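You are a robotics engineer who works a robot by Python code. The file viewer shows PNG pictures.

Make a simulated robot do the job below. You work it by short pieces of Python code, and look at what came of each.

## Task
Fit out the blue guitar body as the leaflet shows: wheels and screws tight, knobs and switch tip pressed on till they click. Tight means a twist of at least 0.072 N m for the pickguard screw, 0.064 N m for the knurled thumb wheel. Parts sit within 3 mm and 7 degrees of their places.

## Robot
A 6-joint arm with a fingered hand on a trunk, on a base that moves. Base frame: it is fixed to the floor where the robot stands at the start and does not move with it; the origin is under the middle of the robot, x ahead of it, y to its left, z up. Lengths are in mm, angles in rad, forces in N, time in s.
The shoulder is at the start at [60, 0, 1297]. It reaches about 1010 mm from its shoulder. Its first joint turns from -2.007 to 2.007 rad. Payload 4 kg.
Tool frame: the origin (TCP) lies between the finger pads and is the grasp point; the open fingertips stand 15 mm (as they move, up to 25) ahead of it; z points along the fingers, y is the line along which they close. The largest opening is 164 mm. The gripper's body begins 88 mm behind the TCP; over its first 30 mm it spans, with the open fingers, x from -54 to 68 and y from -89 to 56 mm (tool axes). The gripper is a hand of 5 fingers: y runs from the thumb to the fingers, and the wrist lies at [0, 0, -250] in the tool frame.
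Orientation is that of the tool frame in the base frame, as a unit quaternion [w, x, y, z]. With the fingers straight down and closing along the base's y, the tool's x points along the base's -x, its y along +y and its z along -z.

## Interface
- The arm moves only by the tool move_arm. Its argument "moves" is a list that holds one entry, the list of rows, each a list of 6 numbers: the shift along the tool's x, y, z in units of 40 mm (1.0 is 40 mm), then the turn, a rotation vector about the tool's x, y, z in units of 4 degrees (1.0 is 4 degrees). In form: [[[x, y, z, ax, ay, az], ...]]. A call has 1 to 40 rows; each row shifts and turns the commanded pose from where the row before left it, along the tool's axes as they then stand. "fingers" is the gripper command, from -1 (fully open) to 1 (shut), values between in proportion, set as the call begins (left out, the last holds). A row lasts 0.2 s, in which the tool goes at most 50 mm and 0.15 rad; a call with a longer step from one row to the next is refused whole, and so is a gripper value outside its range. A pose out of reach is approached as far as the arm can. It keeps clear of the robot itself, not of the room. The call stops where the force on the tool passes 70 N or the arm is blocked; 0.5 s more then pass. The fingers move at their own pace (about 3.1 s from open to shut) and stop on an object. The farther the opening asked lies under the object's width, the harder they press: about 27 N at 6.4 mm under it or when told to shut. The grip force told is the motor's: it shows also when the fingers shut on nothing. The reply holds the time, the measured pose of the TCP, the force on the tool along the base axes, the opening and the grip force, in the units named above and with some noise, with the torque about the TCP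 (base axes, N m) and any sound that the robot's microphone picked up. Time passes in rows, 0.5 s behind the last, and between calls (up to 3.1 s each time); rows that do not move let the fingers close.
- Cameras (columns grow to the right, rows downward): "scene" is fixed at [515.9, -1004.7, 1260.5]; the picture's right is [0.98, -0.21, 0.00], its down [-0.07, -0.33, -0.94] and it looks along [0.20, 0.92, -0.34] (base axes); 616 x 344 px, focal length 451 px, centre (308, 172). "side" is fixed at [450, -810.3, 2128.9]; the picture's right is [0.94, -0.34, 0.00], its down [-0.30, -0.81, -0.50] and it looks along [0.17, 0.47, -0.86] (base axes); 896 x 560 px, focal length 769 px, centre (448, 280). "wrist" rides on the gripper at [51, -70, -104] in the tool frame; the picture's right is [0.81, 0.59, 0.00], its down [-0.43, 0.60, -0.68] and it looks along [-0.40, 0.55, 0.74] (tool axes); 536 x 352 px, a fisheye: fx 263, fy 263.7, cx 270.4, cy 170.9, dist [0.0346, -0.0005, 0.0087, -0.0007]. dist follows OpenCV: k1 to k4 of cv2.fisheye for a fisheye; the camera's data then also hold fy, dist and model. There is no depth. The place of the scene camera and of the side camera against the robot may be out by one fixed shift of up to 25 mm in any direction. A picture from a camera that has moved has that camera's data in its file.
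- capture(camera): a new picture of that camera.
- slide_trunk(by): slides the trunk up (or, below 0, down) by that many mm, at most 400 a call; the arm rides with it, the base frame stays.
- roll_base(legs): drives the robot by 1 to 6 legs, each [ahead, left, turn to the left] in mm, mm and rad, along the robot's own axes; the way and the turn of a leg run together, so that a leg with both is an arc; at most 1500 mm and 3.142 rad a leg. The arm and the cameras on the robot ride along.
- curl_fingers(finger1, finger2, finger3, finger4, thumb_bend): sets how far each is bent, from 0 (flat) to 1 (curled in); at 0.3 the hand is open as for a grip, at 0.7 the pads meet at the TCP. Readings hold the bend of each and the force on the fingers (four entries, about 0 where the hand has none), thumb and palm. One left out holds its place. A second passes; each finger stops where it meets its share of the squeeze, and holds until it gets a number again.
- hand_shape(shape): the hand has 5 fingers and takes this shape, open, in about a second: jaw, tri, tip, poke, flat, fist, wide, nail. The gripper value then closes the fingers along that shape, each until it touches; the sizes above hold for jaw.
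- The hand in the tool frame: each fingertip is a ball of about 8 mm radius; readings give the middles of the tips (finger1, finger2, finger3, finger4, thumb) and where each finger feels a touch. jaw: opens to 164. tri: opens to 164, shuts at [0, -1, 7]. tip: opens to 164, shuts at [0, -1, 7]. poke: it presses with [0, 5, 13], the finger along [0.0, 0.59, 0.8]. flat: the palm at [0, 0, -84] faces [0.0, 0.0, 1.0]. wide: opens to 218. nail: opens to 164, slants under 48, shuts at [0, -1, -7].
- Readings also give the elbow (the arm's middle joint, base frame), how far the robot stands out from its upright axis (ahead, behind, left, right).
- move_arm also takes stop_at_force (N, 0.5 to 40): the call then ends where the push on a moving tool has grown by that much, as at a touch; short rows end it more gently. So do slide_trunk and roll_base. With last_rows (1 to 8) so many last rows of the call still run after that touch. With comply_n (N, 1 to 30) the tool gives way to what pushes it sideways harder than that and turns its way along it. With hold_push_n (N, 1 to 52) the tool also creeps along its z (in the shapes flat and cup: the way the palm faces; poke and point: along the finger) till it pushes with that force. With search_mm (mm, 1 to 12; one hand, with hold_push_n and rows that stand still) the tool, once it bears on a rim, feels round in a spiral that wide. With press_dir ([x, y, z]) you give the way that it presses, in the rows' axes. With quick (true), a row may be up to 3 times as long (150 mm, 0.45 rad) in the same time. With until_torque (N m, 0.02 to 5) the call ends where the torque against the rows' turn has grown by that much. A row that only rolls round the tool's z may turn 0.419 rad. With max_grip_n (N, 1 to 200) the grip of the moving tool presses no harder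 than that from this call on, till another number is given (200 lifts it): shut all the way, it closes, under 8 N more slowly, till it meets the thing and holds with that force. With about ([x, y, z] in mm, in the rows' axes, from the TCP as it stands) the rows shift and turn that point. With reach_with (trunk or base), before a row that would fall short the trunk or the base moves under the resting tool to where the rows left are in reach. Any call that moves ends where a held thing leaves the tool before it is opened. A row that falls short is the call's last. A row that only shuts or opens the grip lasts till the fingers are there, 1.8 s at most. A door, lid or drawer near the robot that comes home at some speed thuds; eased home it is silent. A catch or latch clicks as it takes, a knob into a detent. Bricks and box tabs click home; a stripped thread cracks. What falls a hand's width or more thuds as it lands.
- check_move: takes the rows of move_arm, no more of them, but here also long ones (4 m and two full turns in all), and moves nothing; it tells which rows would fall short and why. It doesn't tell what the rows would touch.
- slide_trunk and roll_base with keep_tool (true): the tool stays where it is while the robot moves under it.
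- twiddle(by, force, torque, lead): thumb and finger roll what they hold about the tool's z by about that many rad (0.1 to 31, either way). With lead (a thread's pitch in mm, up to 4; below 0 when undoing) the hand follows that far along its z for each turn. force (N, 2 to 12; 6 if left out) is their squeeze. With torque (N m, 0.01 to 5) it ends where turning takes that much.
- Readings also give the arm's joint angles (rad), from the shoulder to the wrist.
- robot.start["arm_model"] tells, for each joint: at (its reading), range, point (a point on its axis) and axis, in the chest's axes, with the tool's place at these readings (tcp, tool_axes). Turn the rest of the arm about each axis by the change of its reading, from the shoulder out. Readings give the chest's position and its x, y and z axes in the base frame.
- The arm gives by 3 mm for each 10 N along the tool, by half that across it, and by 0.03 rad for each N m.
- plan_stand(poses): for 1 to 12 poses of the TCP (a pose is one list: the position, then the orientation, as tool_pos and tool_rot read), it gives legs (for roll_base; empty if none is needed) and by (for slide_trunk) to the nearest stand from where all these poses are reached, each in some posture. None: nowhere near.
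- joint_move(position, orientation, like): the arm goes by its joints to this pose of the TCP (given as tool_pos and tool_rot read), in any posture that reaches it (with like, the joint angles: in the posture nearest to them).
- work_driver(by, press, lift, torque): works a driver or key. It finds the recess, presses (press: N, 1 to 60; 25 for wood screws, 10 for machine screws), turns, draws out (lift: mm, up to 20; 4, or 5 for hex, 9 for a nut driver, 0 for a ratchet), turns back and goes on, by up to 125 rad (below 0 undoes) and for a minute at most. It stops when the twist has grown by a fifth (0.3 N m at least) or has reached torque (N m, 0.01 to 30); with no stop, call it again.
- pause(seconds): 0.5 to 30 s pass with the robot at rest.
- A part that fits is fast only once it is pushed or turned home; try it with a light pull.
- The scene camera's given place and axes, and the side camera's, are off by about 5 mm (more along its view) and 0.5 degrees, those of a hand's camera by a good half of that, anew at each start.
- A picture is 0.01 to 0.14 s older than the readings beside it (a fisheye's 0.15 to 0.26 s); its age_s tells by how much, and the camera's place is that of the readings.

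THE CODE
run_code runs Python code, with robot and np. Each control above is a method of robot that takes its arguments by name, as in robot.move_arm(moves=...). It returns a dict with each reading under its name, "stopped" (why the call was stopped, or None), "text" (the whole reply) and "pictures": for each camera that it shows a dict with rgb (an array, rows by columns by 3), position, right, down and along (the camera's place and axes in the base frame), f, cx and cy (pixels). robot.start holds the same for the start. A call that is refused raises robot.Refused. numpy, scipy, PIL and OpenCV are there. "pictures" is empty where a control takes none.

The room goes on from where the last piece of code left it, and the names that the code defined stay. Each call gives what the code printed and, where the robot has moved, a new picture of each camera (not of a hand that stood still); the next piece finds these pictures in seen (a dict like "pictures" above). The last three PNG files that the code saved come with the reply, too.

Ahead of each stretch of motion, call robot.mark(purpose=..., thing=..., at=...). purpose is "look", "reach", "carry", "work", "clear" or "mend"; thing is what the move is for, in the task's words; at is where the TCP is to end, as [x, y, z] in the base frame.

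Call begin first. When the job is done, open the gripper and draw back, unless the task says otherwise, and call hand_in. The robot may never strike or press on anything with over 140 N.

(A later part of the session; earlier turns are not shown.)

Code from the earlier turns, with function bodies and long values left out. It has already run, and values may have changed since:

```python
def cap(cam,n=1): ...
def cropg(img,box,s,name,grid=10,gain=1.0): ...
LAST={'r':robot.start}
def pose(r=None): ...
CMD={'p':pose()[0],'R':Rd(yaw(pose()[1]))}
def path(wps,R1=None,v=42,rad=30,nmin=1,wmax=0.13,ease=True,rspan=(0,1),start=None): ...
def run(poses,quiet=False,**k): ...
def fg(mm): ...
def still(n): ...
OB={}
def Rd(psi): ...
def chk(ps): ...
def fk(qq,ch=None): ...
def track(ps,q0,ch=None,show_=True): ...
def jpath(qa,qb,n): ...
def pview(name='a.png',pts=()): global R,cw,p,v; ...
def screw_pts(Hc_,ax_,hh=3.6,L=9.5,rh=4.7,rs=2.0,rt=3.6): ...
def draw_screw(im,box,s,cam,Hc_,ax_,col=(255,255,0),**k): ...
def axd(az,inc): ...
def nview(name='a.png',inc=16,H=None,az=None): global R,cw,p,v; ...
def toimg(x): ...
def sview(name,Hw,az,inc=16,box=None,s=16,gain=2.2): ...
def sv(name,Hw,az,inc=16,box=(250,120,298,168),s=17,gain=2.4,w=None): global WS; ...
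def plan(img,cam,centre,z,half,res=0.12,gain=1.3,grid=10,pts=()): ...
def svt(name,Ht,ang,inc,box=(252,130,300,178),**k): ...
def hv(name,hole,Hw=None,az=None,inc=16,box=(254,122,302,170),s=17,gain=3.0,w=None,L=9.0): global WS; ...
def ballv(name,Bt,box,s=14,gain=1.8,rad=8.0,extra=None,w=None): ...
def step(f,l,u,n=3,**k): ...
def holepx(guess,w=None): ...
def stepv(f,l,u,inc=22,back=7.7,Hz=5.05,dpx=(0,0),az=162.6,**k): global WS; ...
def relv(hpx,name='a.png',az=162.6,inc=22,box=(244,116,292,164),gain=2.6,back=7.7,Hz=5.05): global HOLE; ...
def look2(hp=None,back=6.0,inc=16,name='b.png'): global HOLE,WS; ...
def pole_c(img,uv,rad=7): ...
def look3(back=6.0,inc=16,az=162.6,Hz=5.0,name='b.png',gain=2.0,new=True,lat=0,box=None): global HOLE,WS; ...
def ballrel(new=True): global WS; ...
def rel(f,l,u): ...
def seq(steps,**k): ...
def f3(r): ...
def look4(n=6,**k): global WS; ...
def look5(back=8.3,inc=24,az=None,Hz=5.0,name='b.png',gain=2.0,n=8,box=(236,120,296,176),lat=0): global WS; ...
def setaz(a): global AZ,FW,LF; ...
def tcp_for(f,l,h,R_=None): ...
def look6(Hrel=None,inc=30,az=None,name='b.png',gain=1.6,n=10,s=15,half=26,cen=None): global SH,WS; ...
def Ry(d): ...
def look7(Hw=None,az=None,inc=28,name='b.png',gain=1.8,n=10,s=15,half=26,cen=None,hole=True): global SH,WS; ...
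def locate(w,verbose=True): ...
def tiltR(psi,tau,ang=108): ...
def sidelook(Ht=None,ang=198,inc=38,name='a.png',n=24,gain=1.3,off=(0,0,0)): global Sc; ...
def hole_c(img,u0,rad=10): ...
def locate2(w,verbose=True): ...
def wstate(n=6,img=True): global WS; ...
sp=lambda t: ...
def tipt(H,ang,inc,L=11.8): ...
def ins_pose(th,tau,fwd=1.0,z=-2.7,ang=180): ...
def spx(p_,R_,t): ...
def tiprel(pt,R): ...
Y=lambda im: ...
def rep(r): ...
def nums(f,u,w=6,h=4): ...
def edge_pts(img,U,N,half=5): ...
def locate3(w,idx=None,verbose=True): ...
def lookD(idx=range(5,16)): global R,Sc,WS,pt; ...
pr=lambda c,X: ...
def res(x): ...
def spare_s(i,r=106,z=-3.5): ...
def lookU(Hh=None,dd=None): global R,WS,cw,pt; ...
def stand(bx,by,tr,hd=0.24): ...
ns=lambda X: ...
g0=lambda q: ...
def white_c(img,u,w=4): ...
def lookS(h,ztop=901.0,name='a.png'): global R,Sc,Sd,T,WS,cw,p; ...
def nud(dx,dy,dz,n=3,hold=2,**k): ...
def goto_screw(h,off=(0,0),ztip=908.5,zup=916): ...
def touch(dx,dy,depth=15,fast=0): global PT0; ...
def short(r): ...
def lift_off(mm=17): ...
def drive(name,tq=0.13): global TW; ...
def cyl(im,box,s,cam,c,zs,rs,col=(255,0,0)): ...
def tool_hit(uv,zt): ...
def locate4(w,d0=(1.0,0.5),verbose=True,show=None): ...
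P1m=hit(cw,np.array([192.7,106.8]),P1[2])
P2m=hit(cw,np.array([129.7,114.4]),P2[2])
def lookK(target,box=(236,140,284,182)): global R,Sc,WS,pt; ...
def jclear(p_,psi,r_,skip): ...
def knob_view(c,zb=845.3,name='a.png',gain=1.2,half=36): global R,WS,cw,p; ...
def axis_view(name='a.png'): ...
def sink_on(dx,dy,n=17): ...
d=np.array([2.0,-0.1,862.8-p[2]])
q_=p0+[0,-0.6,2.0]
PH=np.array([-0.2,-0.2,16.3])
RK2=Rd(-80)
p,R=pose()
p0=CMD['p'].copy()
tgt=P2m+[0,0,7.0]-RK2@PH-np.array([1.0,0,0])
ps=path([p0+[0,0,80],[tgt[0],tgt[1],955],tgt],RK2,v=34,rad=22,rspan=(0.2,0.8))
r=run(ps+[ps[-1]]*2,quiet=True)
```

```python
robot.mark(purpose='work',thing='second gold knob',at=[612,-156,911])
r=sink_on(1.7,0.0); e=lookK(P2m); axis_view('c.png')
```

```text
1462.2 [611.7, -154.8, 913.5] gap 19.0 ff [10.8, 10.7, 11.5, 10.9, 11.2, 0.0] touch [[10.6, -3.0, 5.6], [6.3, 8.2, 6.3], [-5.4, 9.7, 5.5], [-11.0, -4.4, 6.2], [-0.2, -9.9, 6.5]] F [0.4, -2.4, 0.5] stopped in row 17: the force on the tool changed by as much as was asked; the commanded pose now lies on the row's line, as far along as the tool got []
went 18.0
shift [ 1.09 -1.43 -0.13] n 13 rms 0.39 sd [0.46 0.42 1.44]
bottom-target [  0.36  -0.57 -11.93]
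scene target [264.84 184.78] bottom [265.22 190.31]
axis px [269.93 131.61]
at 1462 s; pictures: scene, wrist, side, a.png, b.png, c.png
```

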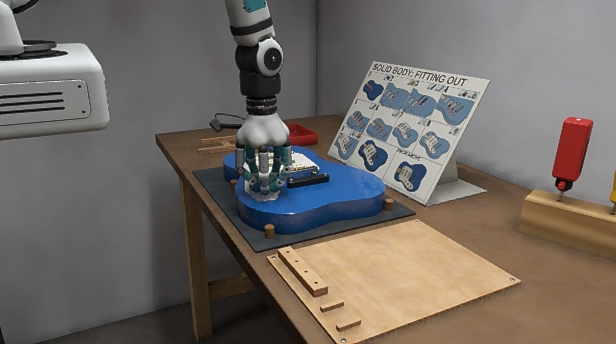

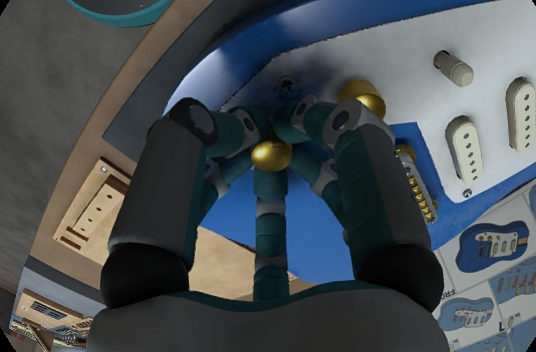

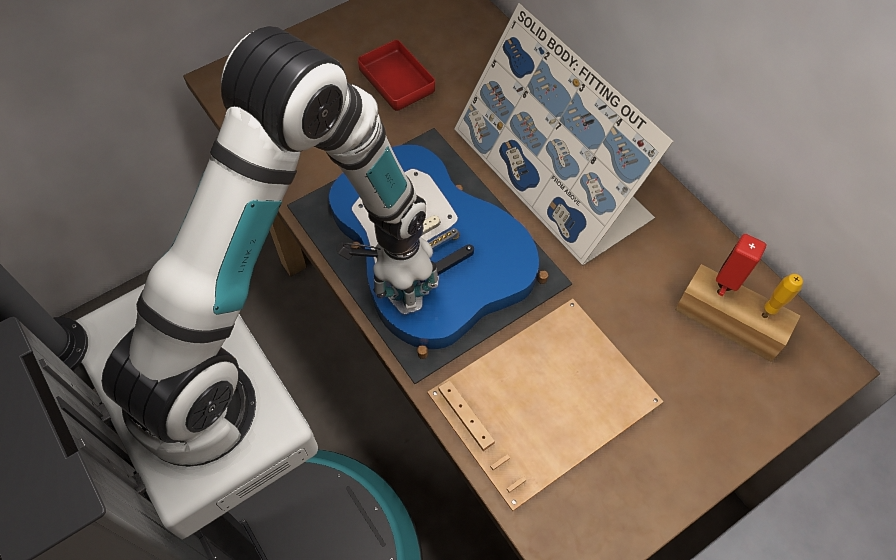

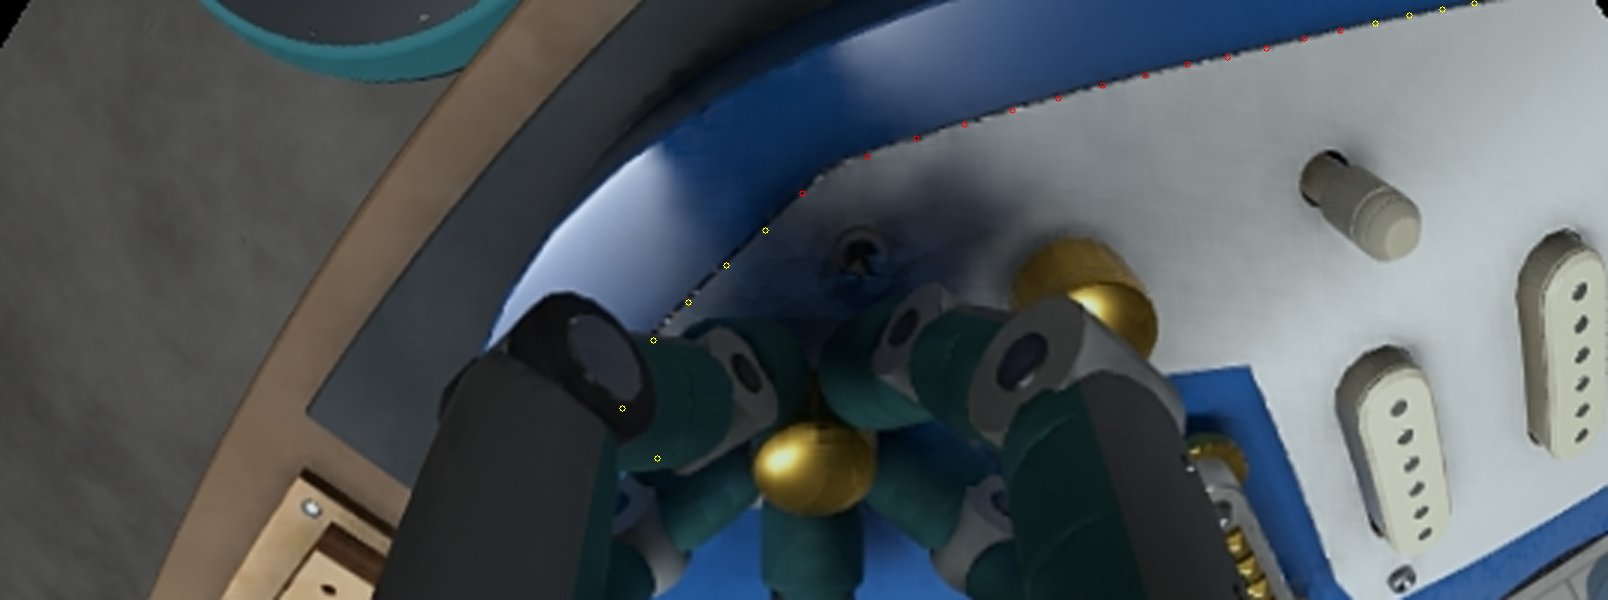

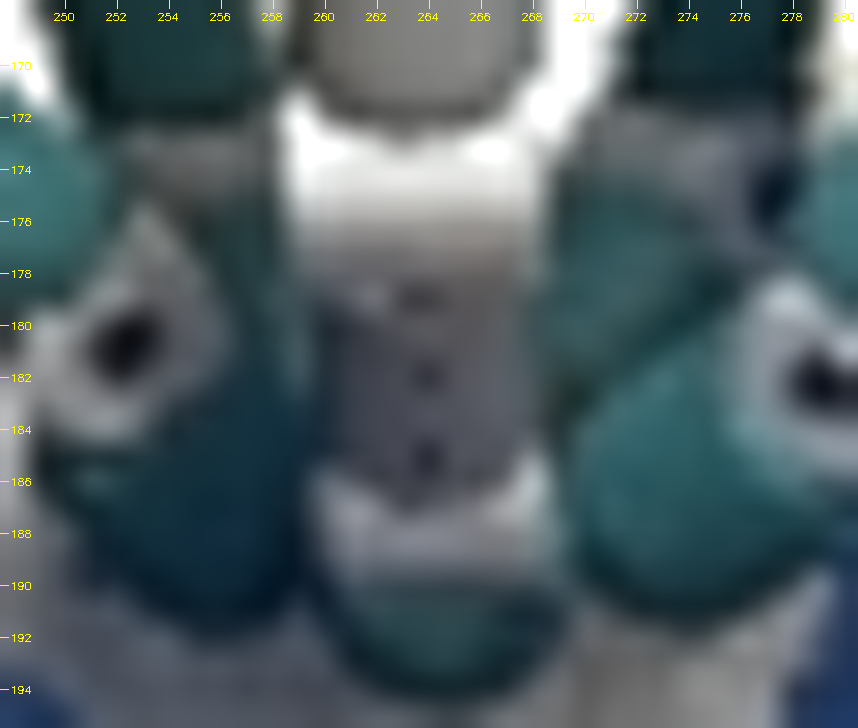

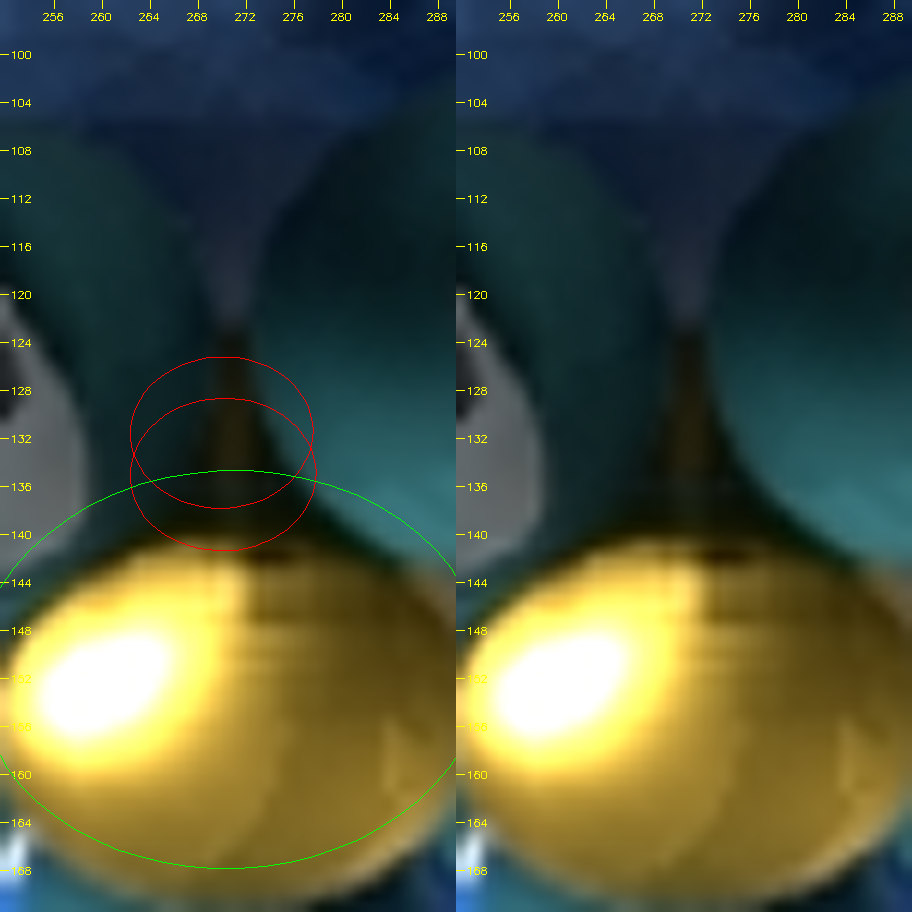

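```python
import inspect
print(pose(), CMD)
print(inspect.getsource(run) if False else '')
print(LAST['r']['text'][:1500])
```

```text
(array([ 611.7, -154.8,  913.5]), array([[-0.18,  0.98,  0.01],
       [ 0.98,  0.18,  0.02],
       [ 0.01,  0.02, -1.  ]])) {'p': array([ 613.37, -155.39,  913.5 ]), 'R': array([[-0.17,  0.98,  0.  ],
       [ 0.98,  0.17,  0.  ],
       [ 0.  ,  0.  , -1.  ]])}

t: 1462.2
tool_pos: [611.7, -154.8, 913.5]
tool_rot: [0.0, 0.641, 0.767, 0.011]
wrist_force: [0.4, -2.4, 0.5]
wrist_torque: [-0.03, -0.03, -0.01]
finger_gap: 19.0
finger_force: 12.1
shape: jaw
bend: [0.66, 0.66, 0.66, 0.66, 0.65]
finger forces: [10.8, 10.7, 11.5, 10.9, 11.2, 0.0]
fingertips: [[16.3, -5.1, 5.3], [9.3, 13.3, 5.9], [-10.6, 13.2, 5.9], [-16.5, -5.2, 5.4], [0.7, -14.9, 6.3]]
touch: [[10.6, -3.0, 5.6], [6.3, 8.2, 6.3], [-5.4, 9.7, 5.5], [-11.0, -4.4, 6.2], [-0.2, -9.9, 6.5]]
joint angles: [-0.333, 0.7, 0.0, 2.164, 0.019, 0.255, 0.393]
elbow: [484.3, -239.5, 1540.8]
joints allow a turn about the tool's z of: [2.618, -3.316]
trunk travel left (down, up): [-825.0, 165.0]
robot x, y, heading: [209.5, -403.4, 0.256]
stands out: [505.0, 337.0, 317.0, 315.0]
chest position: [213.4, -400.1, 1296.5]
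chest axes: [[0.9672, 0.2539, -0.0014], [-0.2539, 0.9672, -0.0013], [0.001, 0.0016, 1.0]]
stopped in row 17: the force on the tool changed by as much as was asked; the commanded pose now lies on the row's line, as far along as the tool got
at 1462 s; pictures: none, as the robot has not moved
```

```python
robot.mark(purpose='work',thing='second knob',at=[612,-155.3,910.5])
r=run(still(7),quiet=True,hold_push_n=20); short(r)
print(r['text'][-700:])
```

```text
1463.7 [612.3, -155.2, 908.9] F [0.1, -3.5, 19.5] M [-0.03, 0.02, 0.01] None ['mean force: [0.02, -3.17, 15.96]', 'heard: snap']
.67, 0.67, 0.65]
finger forces: [11.9, 12.2, 13.2, 12.7, 14.1, 0.0]
fingertips: [[14.7, -4.7, 4.6], [8.1, 11.8, 5.6], [-9.7, 13.3, 5.3], [-15.8, -4.2, 5.3], [0.7, -14.9, 6.3]]
touch: [[9.4, -4.0, 5.2], [6.0, 9.0, 5.1], [-7.2, 8.8, 5.6], [-10.9, -5.1, 5.5], [-0.2, -10.4, 5.6]]
joint angles: [-0.333, 0.712, 0.0, 2.159, 0.019, 0.248, 0.394]
elbow: [487.0, -240.7, 1540.1]
joints allow a turn about the tool's z of: [2.618, -3.316]
trunk travel left (down, up): [-825.0, 165.0]
robot x, y, heading: [209.5, -403.4, 0.256]
stands out: [505.0, 338.0, 317.0, 315.0]
chest position: [212.3, -400.3, 1296.7]
chest axes: [[0.9672, 0.2539, -0.0002], [-0.2539, 0.9672, -0.0008], [0.0, 0.0008, 1.0]]
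heard: snap
at 1464 s; pictures: scene, wrist, side
```

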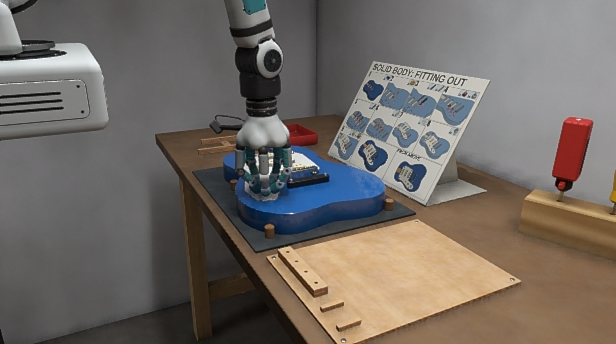

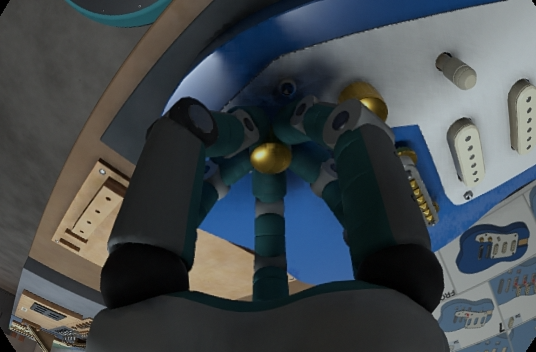

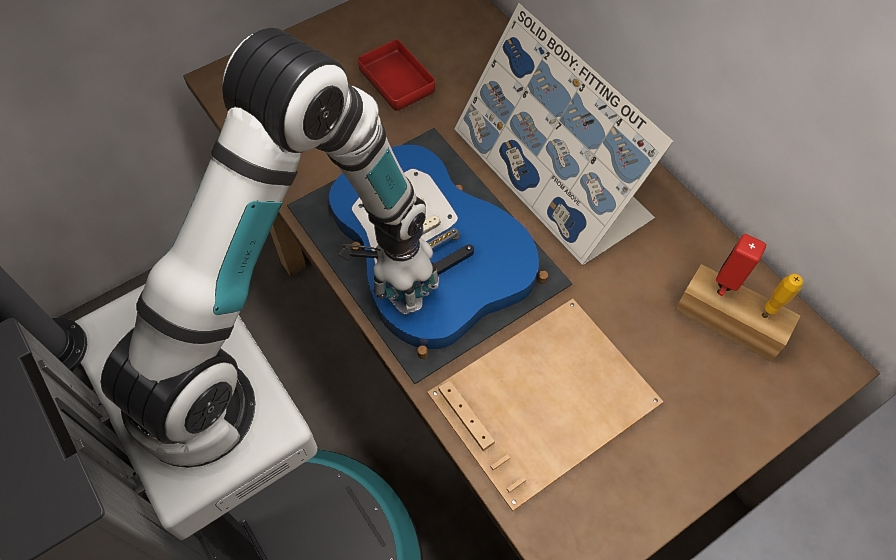

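```python
print(pose()[0],CMD['p'])
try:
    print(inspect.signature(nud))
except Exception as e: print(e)
CMD['p']=np.array([CMD['p'][0],CMD['p'][1],CMD['p'][2]])
print(CMD)
```

```text
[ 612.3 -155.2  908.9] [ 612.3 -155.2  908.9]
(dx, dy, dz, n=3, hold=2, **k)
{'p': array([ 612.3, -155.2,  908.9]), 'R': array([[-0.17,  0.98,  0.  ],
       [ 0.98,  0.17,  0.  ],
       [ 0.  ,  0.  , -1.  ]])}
at 1464 s; pictures: none, as the robot has not moved
```

```python
robot.mark(purpose='work',thing='second knob (light pull)',at=[612.3,-155.2,912])
r=nud(0,0,3.5,n=3,hold=3)
print(LAST['r']['text'][:900])
```

```text
1465.0 [612.5, -155.1, 909.4] F [-0.3, -2.7, 10.0] M [-0.01, 0.03, -0.02] palm 0.1 None ['mean force: [0.02, -3.07, 11.1]']
t: 1465.0
tool_pos: [612.5, -155.1, 909.4]
tool_rot: [0.001, 0.642, 0.767, 0.011]
wrist_force: [-0.3, -2.7, 10.0]
mean force: [0.02, -3.07, 11.1]
wrist_torque: [-0.01, 0.03, -0.02]
finger_gap: 20.0
finger_force: 11.9
shape: jaw
bend: [0.67, 0.67, 0.67, 0.66, 0.65]
finger forces: [11.6, 11.8, 12.5, 12.2, 13.2, 0.1]
fingertips: [[14.7, -4.7, 4.6], [8.1, 11.8, 5.6], [-9.7, 13.3, 5.3], [-15.8, -4.2, 5.3], [-0.2, -16.4, 6.0]]
touch: [[10.4, -4.3, 5.1], [5.4, 9.0, 5.7], [-6.9, 9.6, 5.4], [-10.9, -5.1, 4.7], [-0.5, -10.3, 6.0]]
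joint angles: [-0.333, 0.709, 0.0, 2.159, 0.019, 0.25, 0.394]
elbow: [484.7, -241.4, 1540.4]
joints allow a turn about the tool's z of: [2.618, -3.316]
trunk travel left (down, up): [-825.0, 165.0]
robot x, y, heading: [209.5, -403.4, 0.256]
stands out: [505.0, 338.0, 317.0, 315.0]
chest position: [214.8, -400.3, 1297.7]
chest axes: [[0.9672, 0.2539, -0.0007], [-0.2539,
at 1465 s; pictures: scene, wrist, side
```

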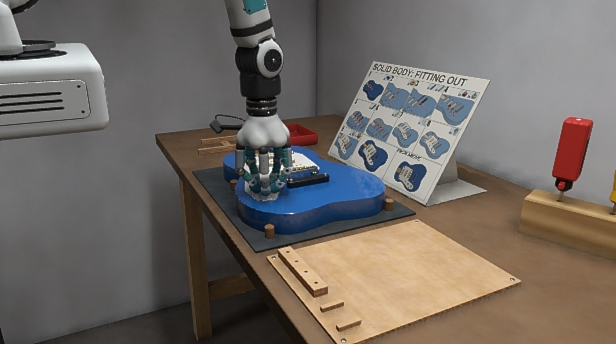

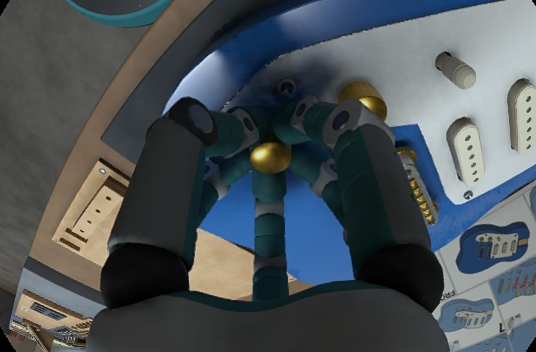

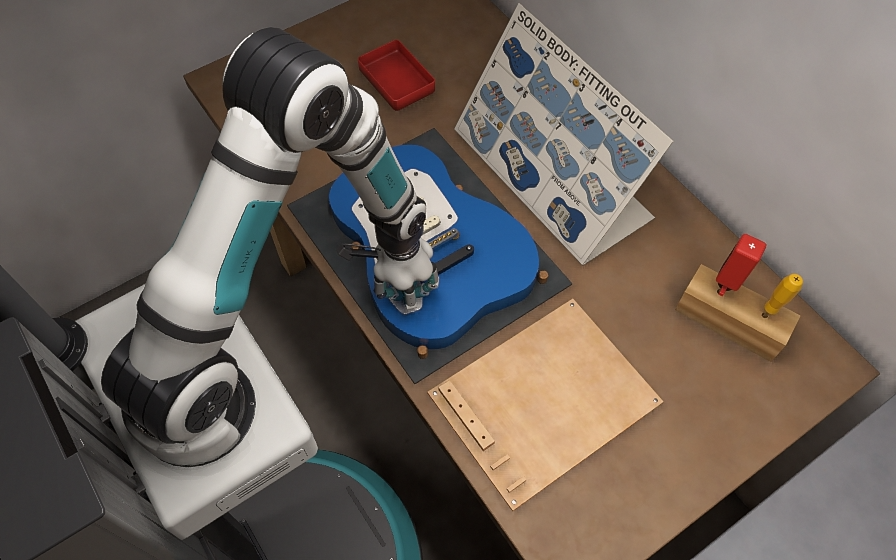

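```python
r=nud(0,0.8,4.5,n=3,hold=3)
print(LAST['r']['text'][:600])
```

```text
1466.3 [611.5, -154.2, 910.2] F [1.5, -2.9, 2.3] M [-0.02, 0.02, -0.02] palm 0.1 None ['mean force: [1.12, -2.45, 2.49]']
t: 1466.3
tool_pos: [611.5, -154.2, 910.2]
tool_rot: [0.001, 0.642, 0.767, 0.011]
wrist_force: [1.5, -2.9, 2.3]
mean force: [1.12, -2.45, 2.49]
wrist_torque: [-0.02, 0.02, -0.02]
finger_gap: 20.0
finger_force: 11.2
shape: jaw
bend: [0.67, 0.67, 0.67, 0.66, 0.65]
finger forces: [10.9, 11.4, 12.2, 11.6, 12.1, 0.1]
fingertips: [[14.7, -4.7, 4.6], [8.8, 12.9, 5.4], [-11.2, 13.2, 4.4], [-15.8, -4.2, 5.3], [-0.2, -16.4, 6.0]]
touch: [[10.2, -4.2, 5.3], [5.6, 9.0, 5.2], [-6.8, 9.5, 4.7], [-11.5, -4.2, 4.6], [0.6, -9.6, 5.9]]
joint angles: [-0.333, 0.705, 0.0, 2.162, 0.017, 0.251, 0.396]
elbow: [485.0
at 1466 s; pictures: scene, wrist, side
```

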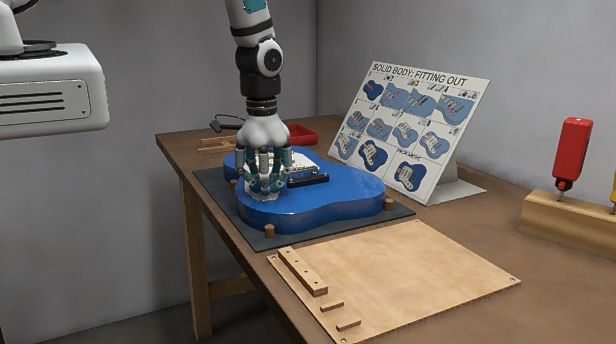

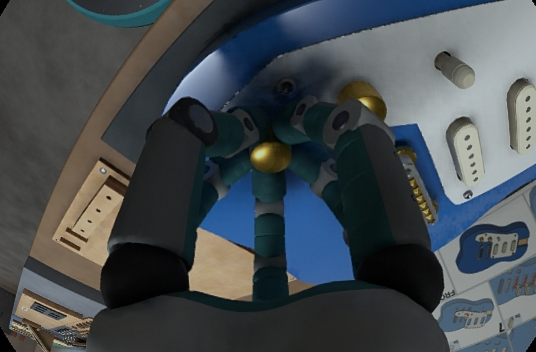

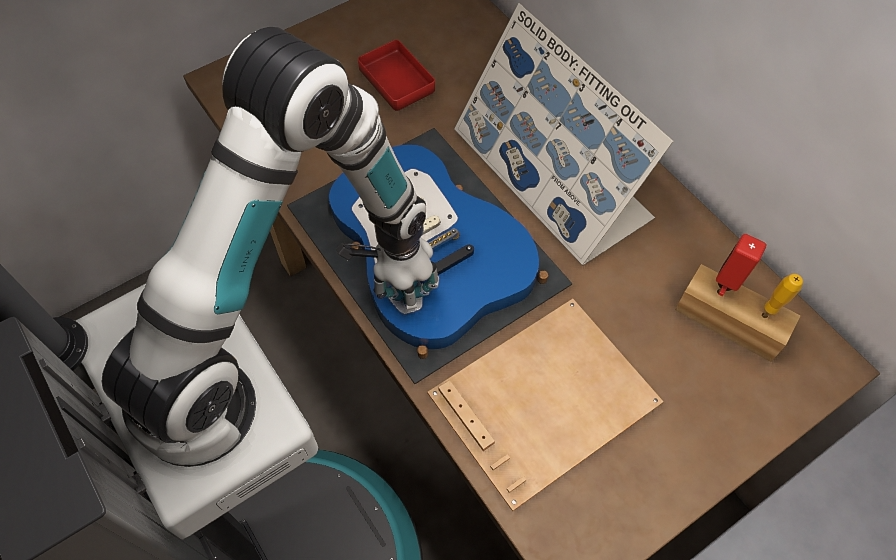

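```python
r=nud(0,-0.5,2.5,n=2,hold=3)
print(LAST['r']['text'][:600])
```

```text
1467.4 [611.8, -153.4, 910.8] F [2.0, -3.0, -2.4] M [-0.05, 0.02, -0.01] palm 0.0 None ['mean force: [1.56, -2.38, -2.91]']
t: 1467.4
tool_pos: [611.8, -153.4, 910.8]
tool_rot: [0.001, 0.641, 0.767, 0.01]
wrist_force: [2.0, -3.0, -2.4]
mean force: [1.56, -2.38, -2.91]
wrist_torque: [-0.05, 0.02, -0.01]
finger_gap: 19.9
finger_force: 12.3
shape: jaw
bend: [0.67, 0.67, 0.66, 0.66, 0.65]
finger forces: [10.3, 11.0, 11.7, 10.9, 11.4, 0.0]
fingertips: [[14.7, -4.9, 5.3], [8.8, 12.9, 5.4], [-11.2, 13.2, 4.4], [-15.8, -4.2, 5.3], [-0.2, -16.4, 6.0]]
touch: [[10.2, -4.3, 4.6], [6.2, 9.0, 4.9], [-7.4, 9.0, 6.5], [-11.0, -4.1, 4.9], [-0.1, -10.3, 6.0]]
joint angles: [-0.333, 0.703, 0.0, 2.164, 0.017, 0.251, 0.396]
elbow: [48
at 1467 s; pictures: scene, wrist, side
```

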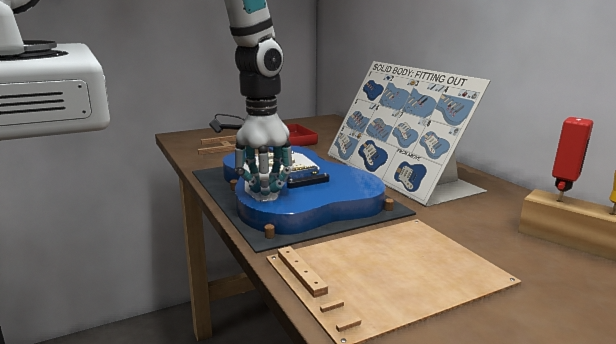

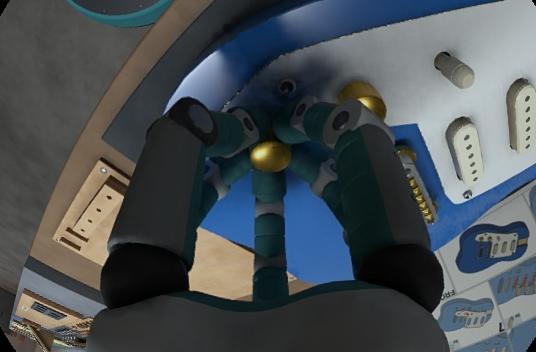

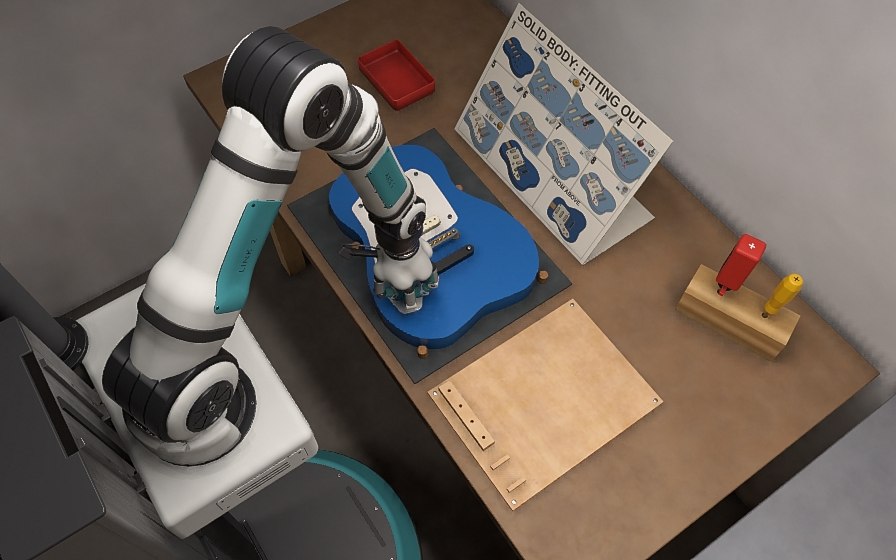

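```python
robot.mark(purpose='clear',thing='second knob',at=[612,-154,975])
r=run(still(2),quiet=True,fingers=fg(33)); short(r)
print(r['finger_gap'],r['finger forces'] if 'finger forces' in r else [k for k in r])
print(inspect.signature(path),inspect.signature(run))
CMD['p']=pose()[0].copy()
print(CMD)
```

```text
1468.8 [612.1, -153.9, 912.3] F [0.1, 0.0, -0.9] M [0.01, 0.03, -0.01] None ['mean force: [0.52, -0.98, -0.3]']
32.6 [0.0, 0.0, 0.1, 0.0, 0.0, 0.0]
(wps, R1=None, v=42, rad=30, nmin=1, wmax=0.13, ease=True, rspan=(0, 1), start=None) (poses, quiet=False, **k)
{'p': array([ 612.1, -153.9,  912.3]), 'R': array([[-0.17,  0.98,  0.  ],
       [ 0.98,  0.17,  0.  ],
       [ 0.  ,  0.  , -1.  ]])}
at 1469 s; pictures: scene, wrist, side
```

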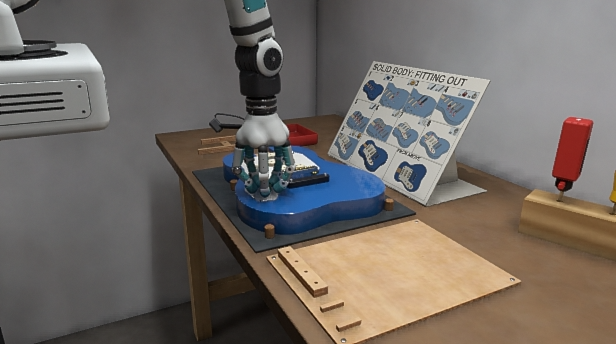

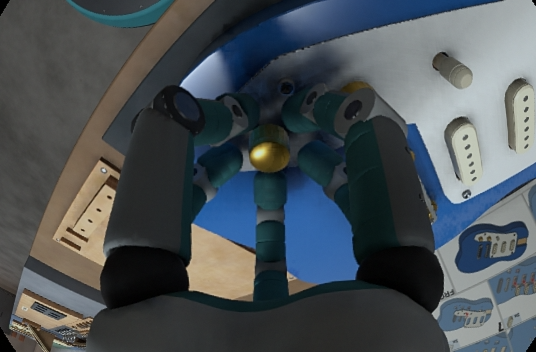

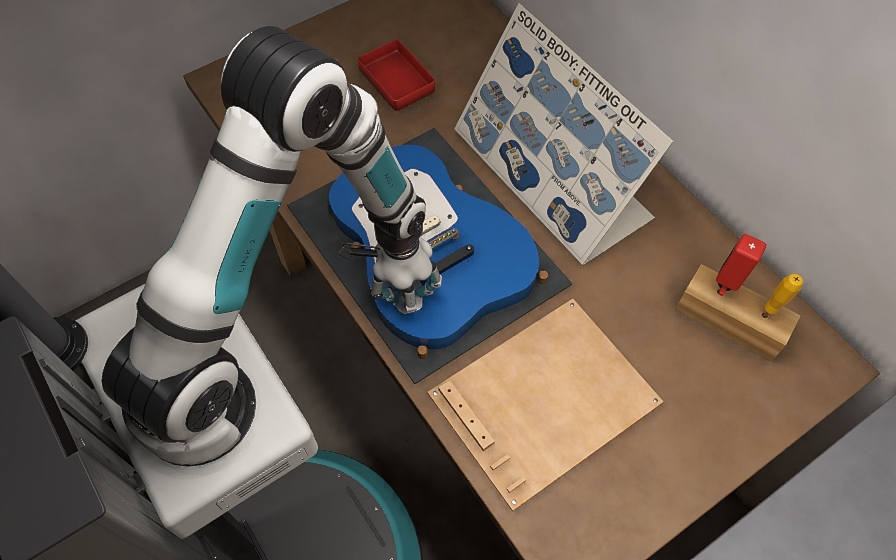

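```python
robot.mark(purpose='clear',thing='guitar body',at=[612,-154,1000])
p0=CMD['p'].copy()
ps=path([p0+[0,0,35],np.array([612,-154,1000.])],CMD['R'],v=18,rad=10)
print(len(ps),[np.round(p[0],1) for p in ps])
r=run(ps,quiet=True); short(r)
```

```text
8 [array([ 612.1, -153.9,  916.1]), array([ 612.1, -153.9,  927.4]), array([ 612.1, -153.9,  942.5]), array([ 612.1, -153.9,  957.7]), array([ 612.1, -153.9,  972.8]), array([ 612. , -154. ,  987.9]), array([ 612., -154.,  997.]), array([ 612., -154., 1000.])]
1471.0 [610.2, -156.8, 999.8] F [0.3, 0.2, 0.2] M [-0.04, 0.03, -0.01] None []
at 1471 s; pictures: scene, wrist, side
```

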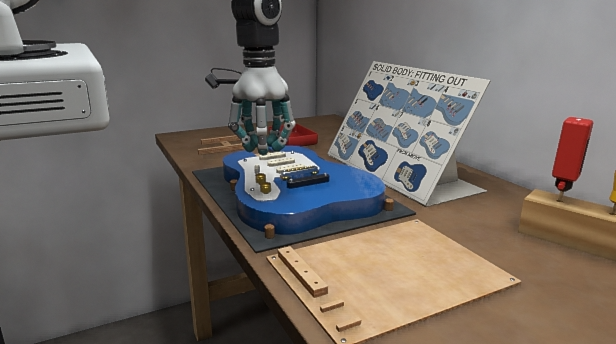

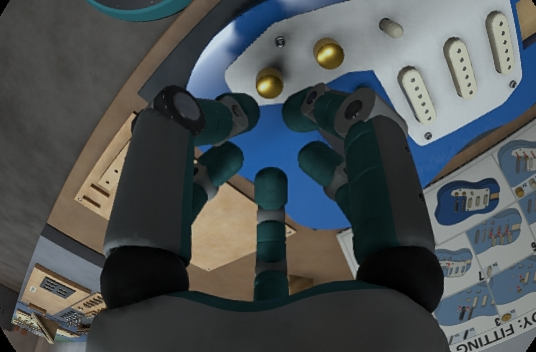

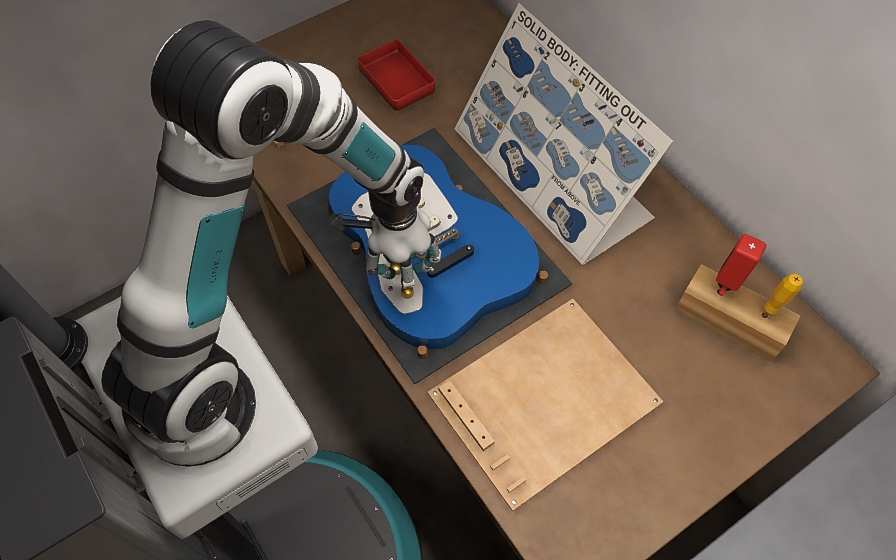

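```python
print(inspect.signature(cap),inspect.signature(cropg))
cs=cap('scene',8); cw=cap('wrist',6)
cropg(cs['f32'],(225,140,345,215),9,'fin_scene.png')
cropg(cw['f32'],(205,0,536,160),4,'fin_wrist.png')
```

```text
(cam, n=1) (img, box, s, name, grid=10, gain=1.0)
at 1471 s; pictures: fin_scene.png, fin_wrist.png
```

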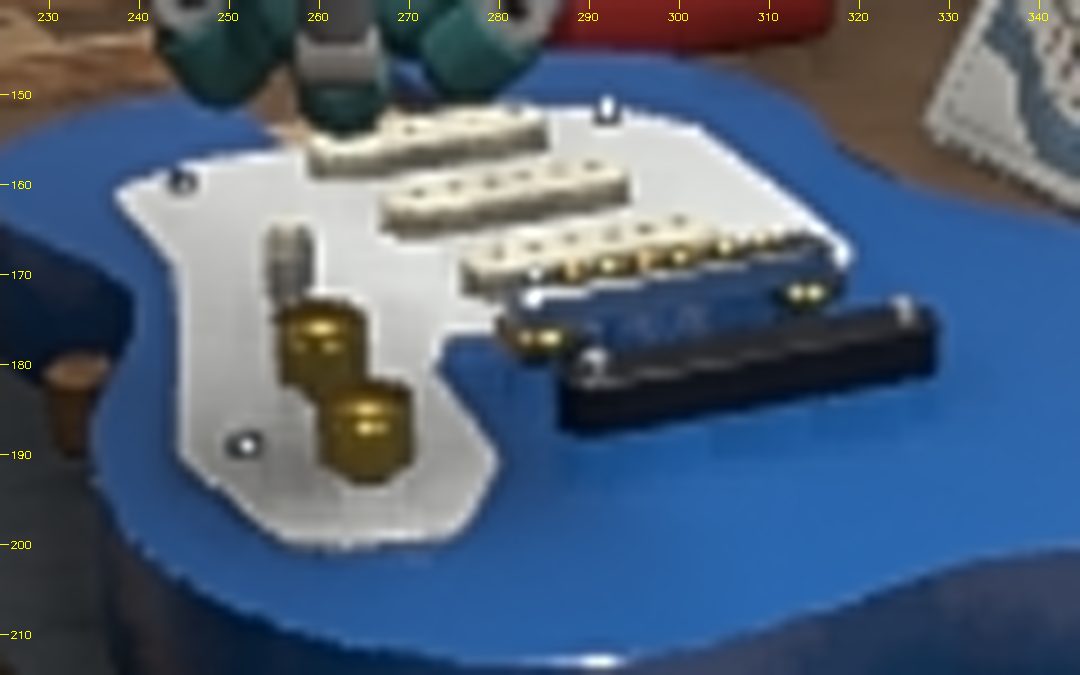

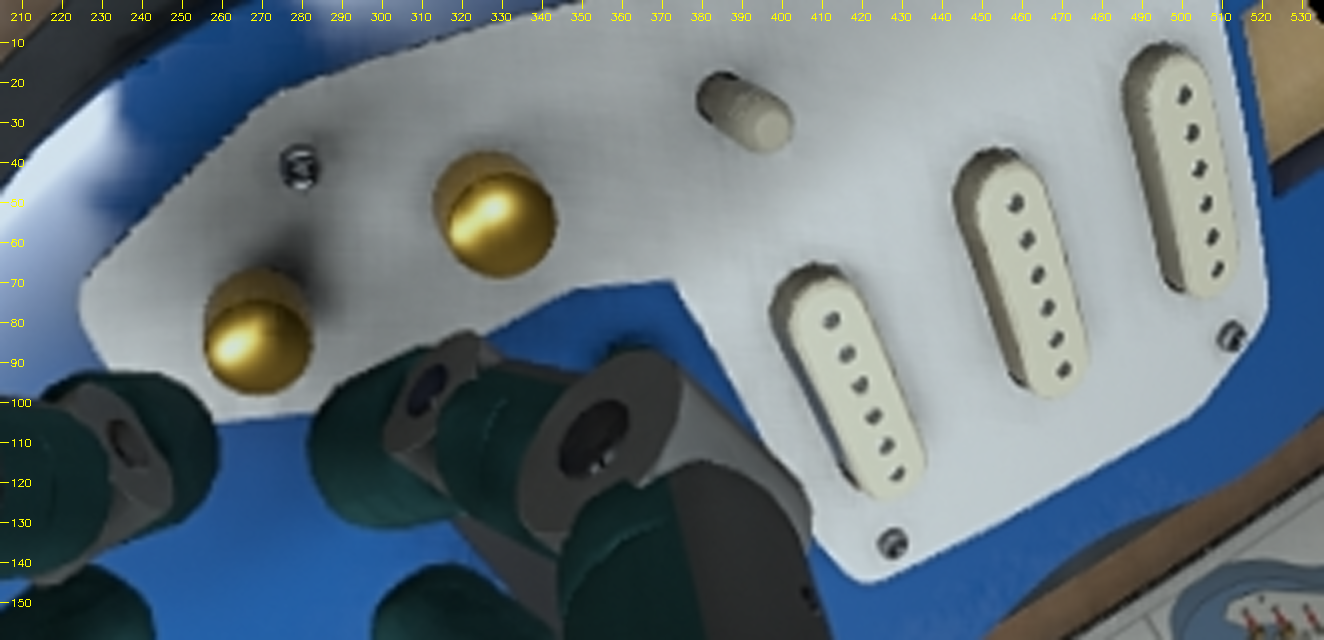

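```python
goal=np.array([620,-300,1100.])
robot.mark(purpose='clear',thing='guitar body',at=goal.tolist())
ps=path([np.array([612,-175,1050.]),goal],CMD['R'],v=20,rad=40)
print(len(ps)); 
try: print(chk(ps))
except Exception as e: print('chk',e)
```

```text
12
every row is in reach
fingertips at the last pose, as now bent (base frame): [[605.0, -282.0, 1091.0], [634.0, -286.0, 1093.0], [640.0, -315.0, 1091.0], [614.0, -327.0, 1091.0], [594.0, -308.0, 1091.0]]
None
at 1471 s; pictures: scene, wrist, side
```

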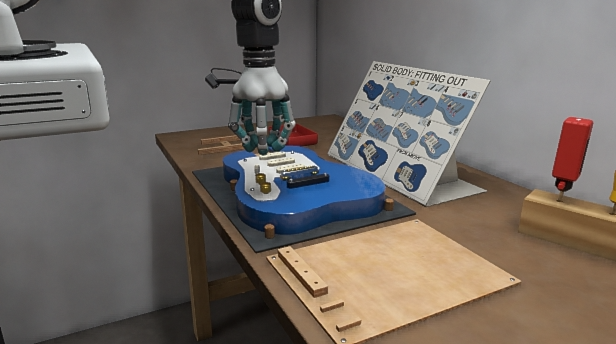

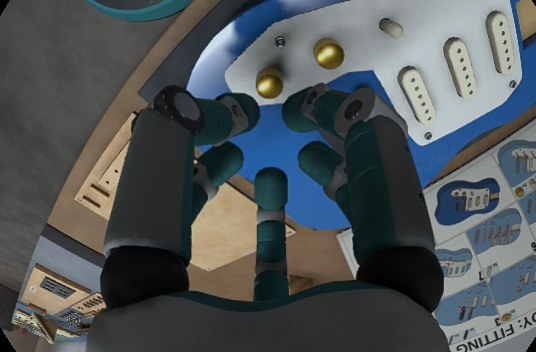

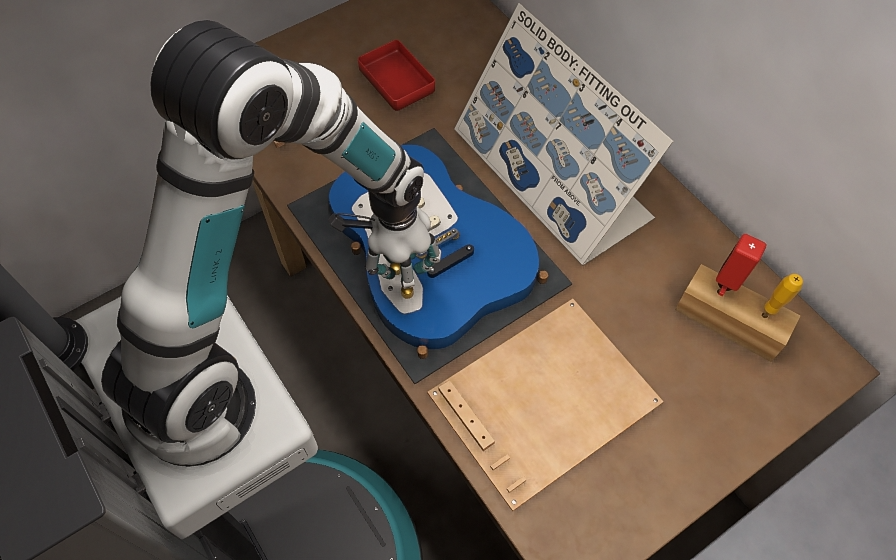

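```python
r=run(ps,quiet=True,fingers=-1); short(r); print(r['finger_gap'])
cs=cap('scene',8); cd=cap('side',6); cw=cap('wrist',6)
cropg(cs['f32'],(185,115,425,260),5,'fin_scene.png')
cropg(cd['f32'],(280,100,680,400),3,'fin_side.png')
cropg(cw['f32'],(236,0,536,200),4,'fin_wrist.png')
```

```text
1473.9 [616.9, -303.9, 1098.5] F [0.6, -0.4, 0.8] M [0.05, 0.01, -0.02] None []
162.6
at 1474 s; pictures: scene, wrist, side, fin_scene.png, fin_side.png, fin_wrist.png
```

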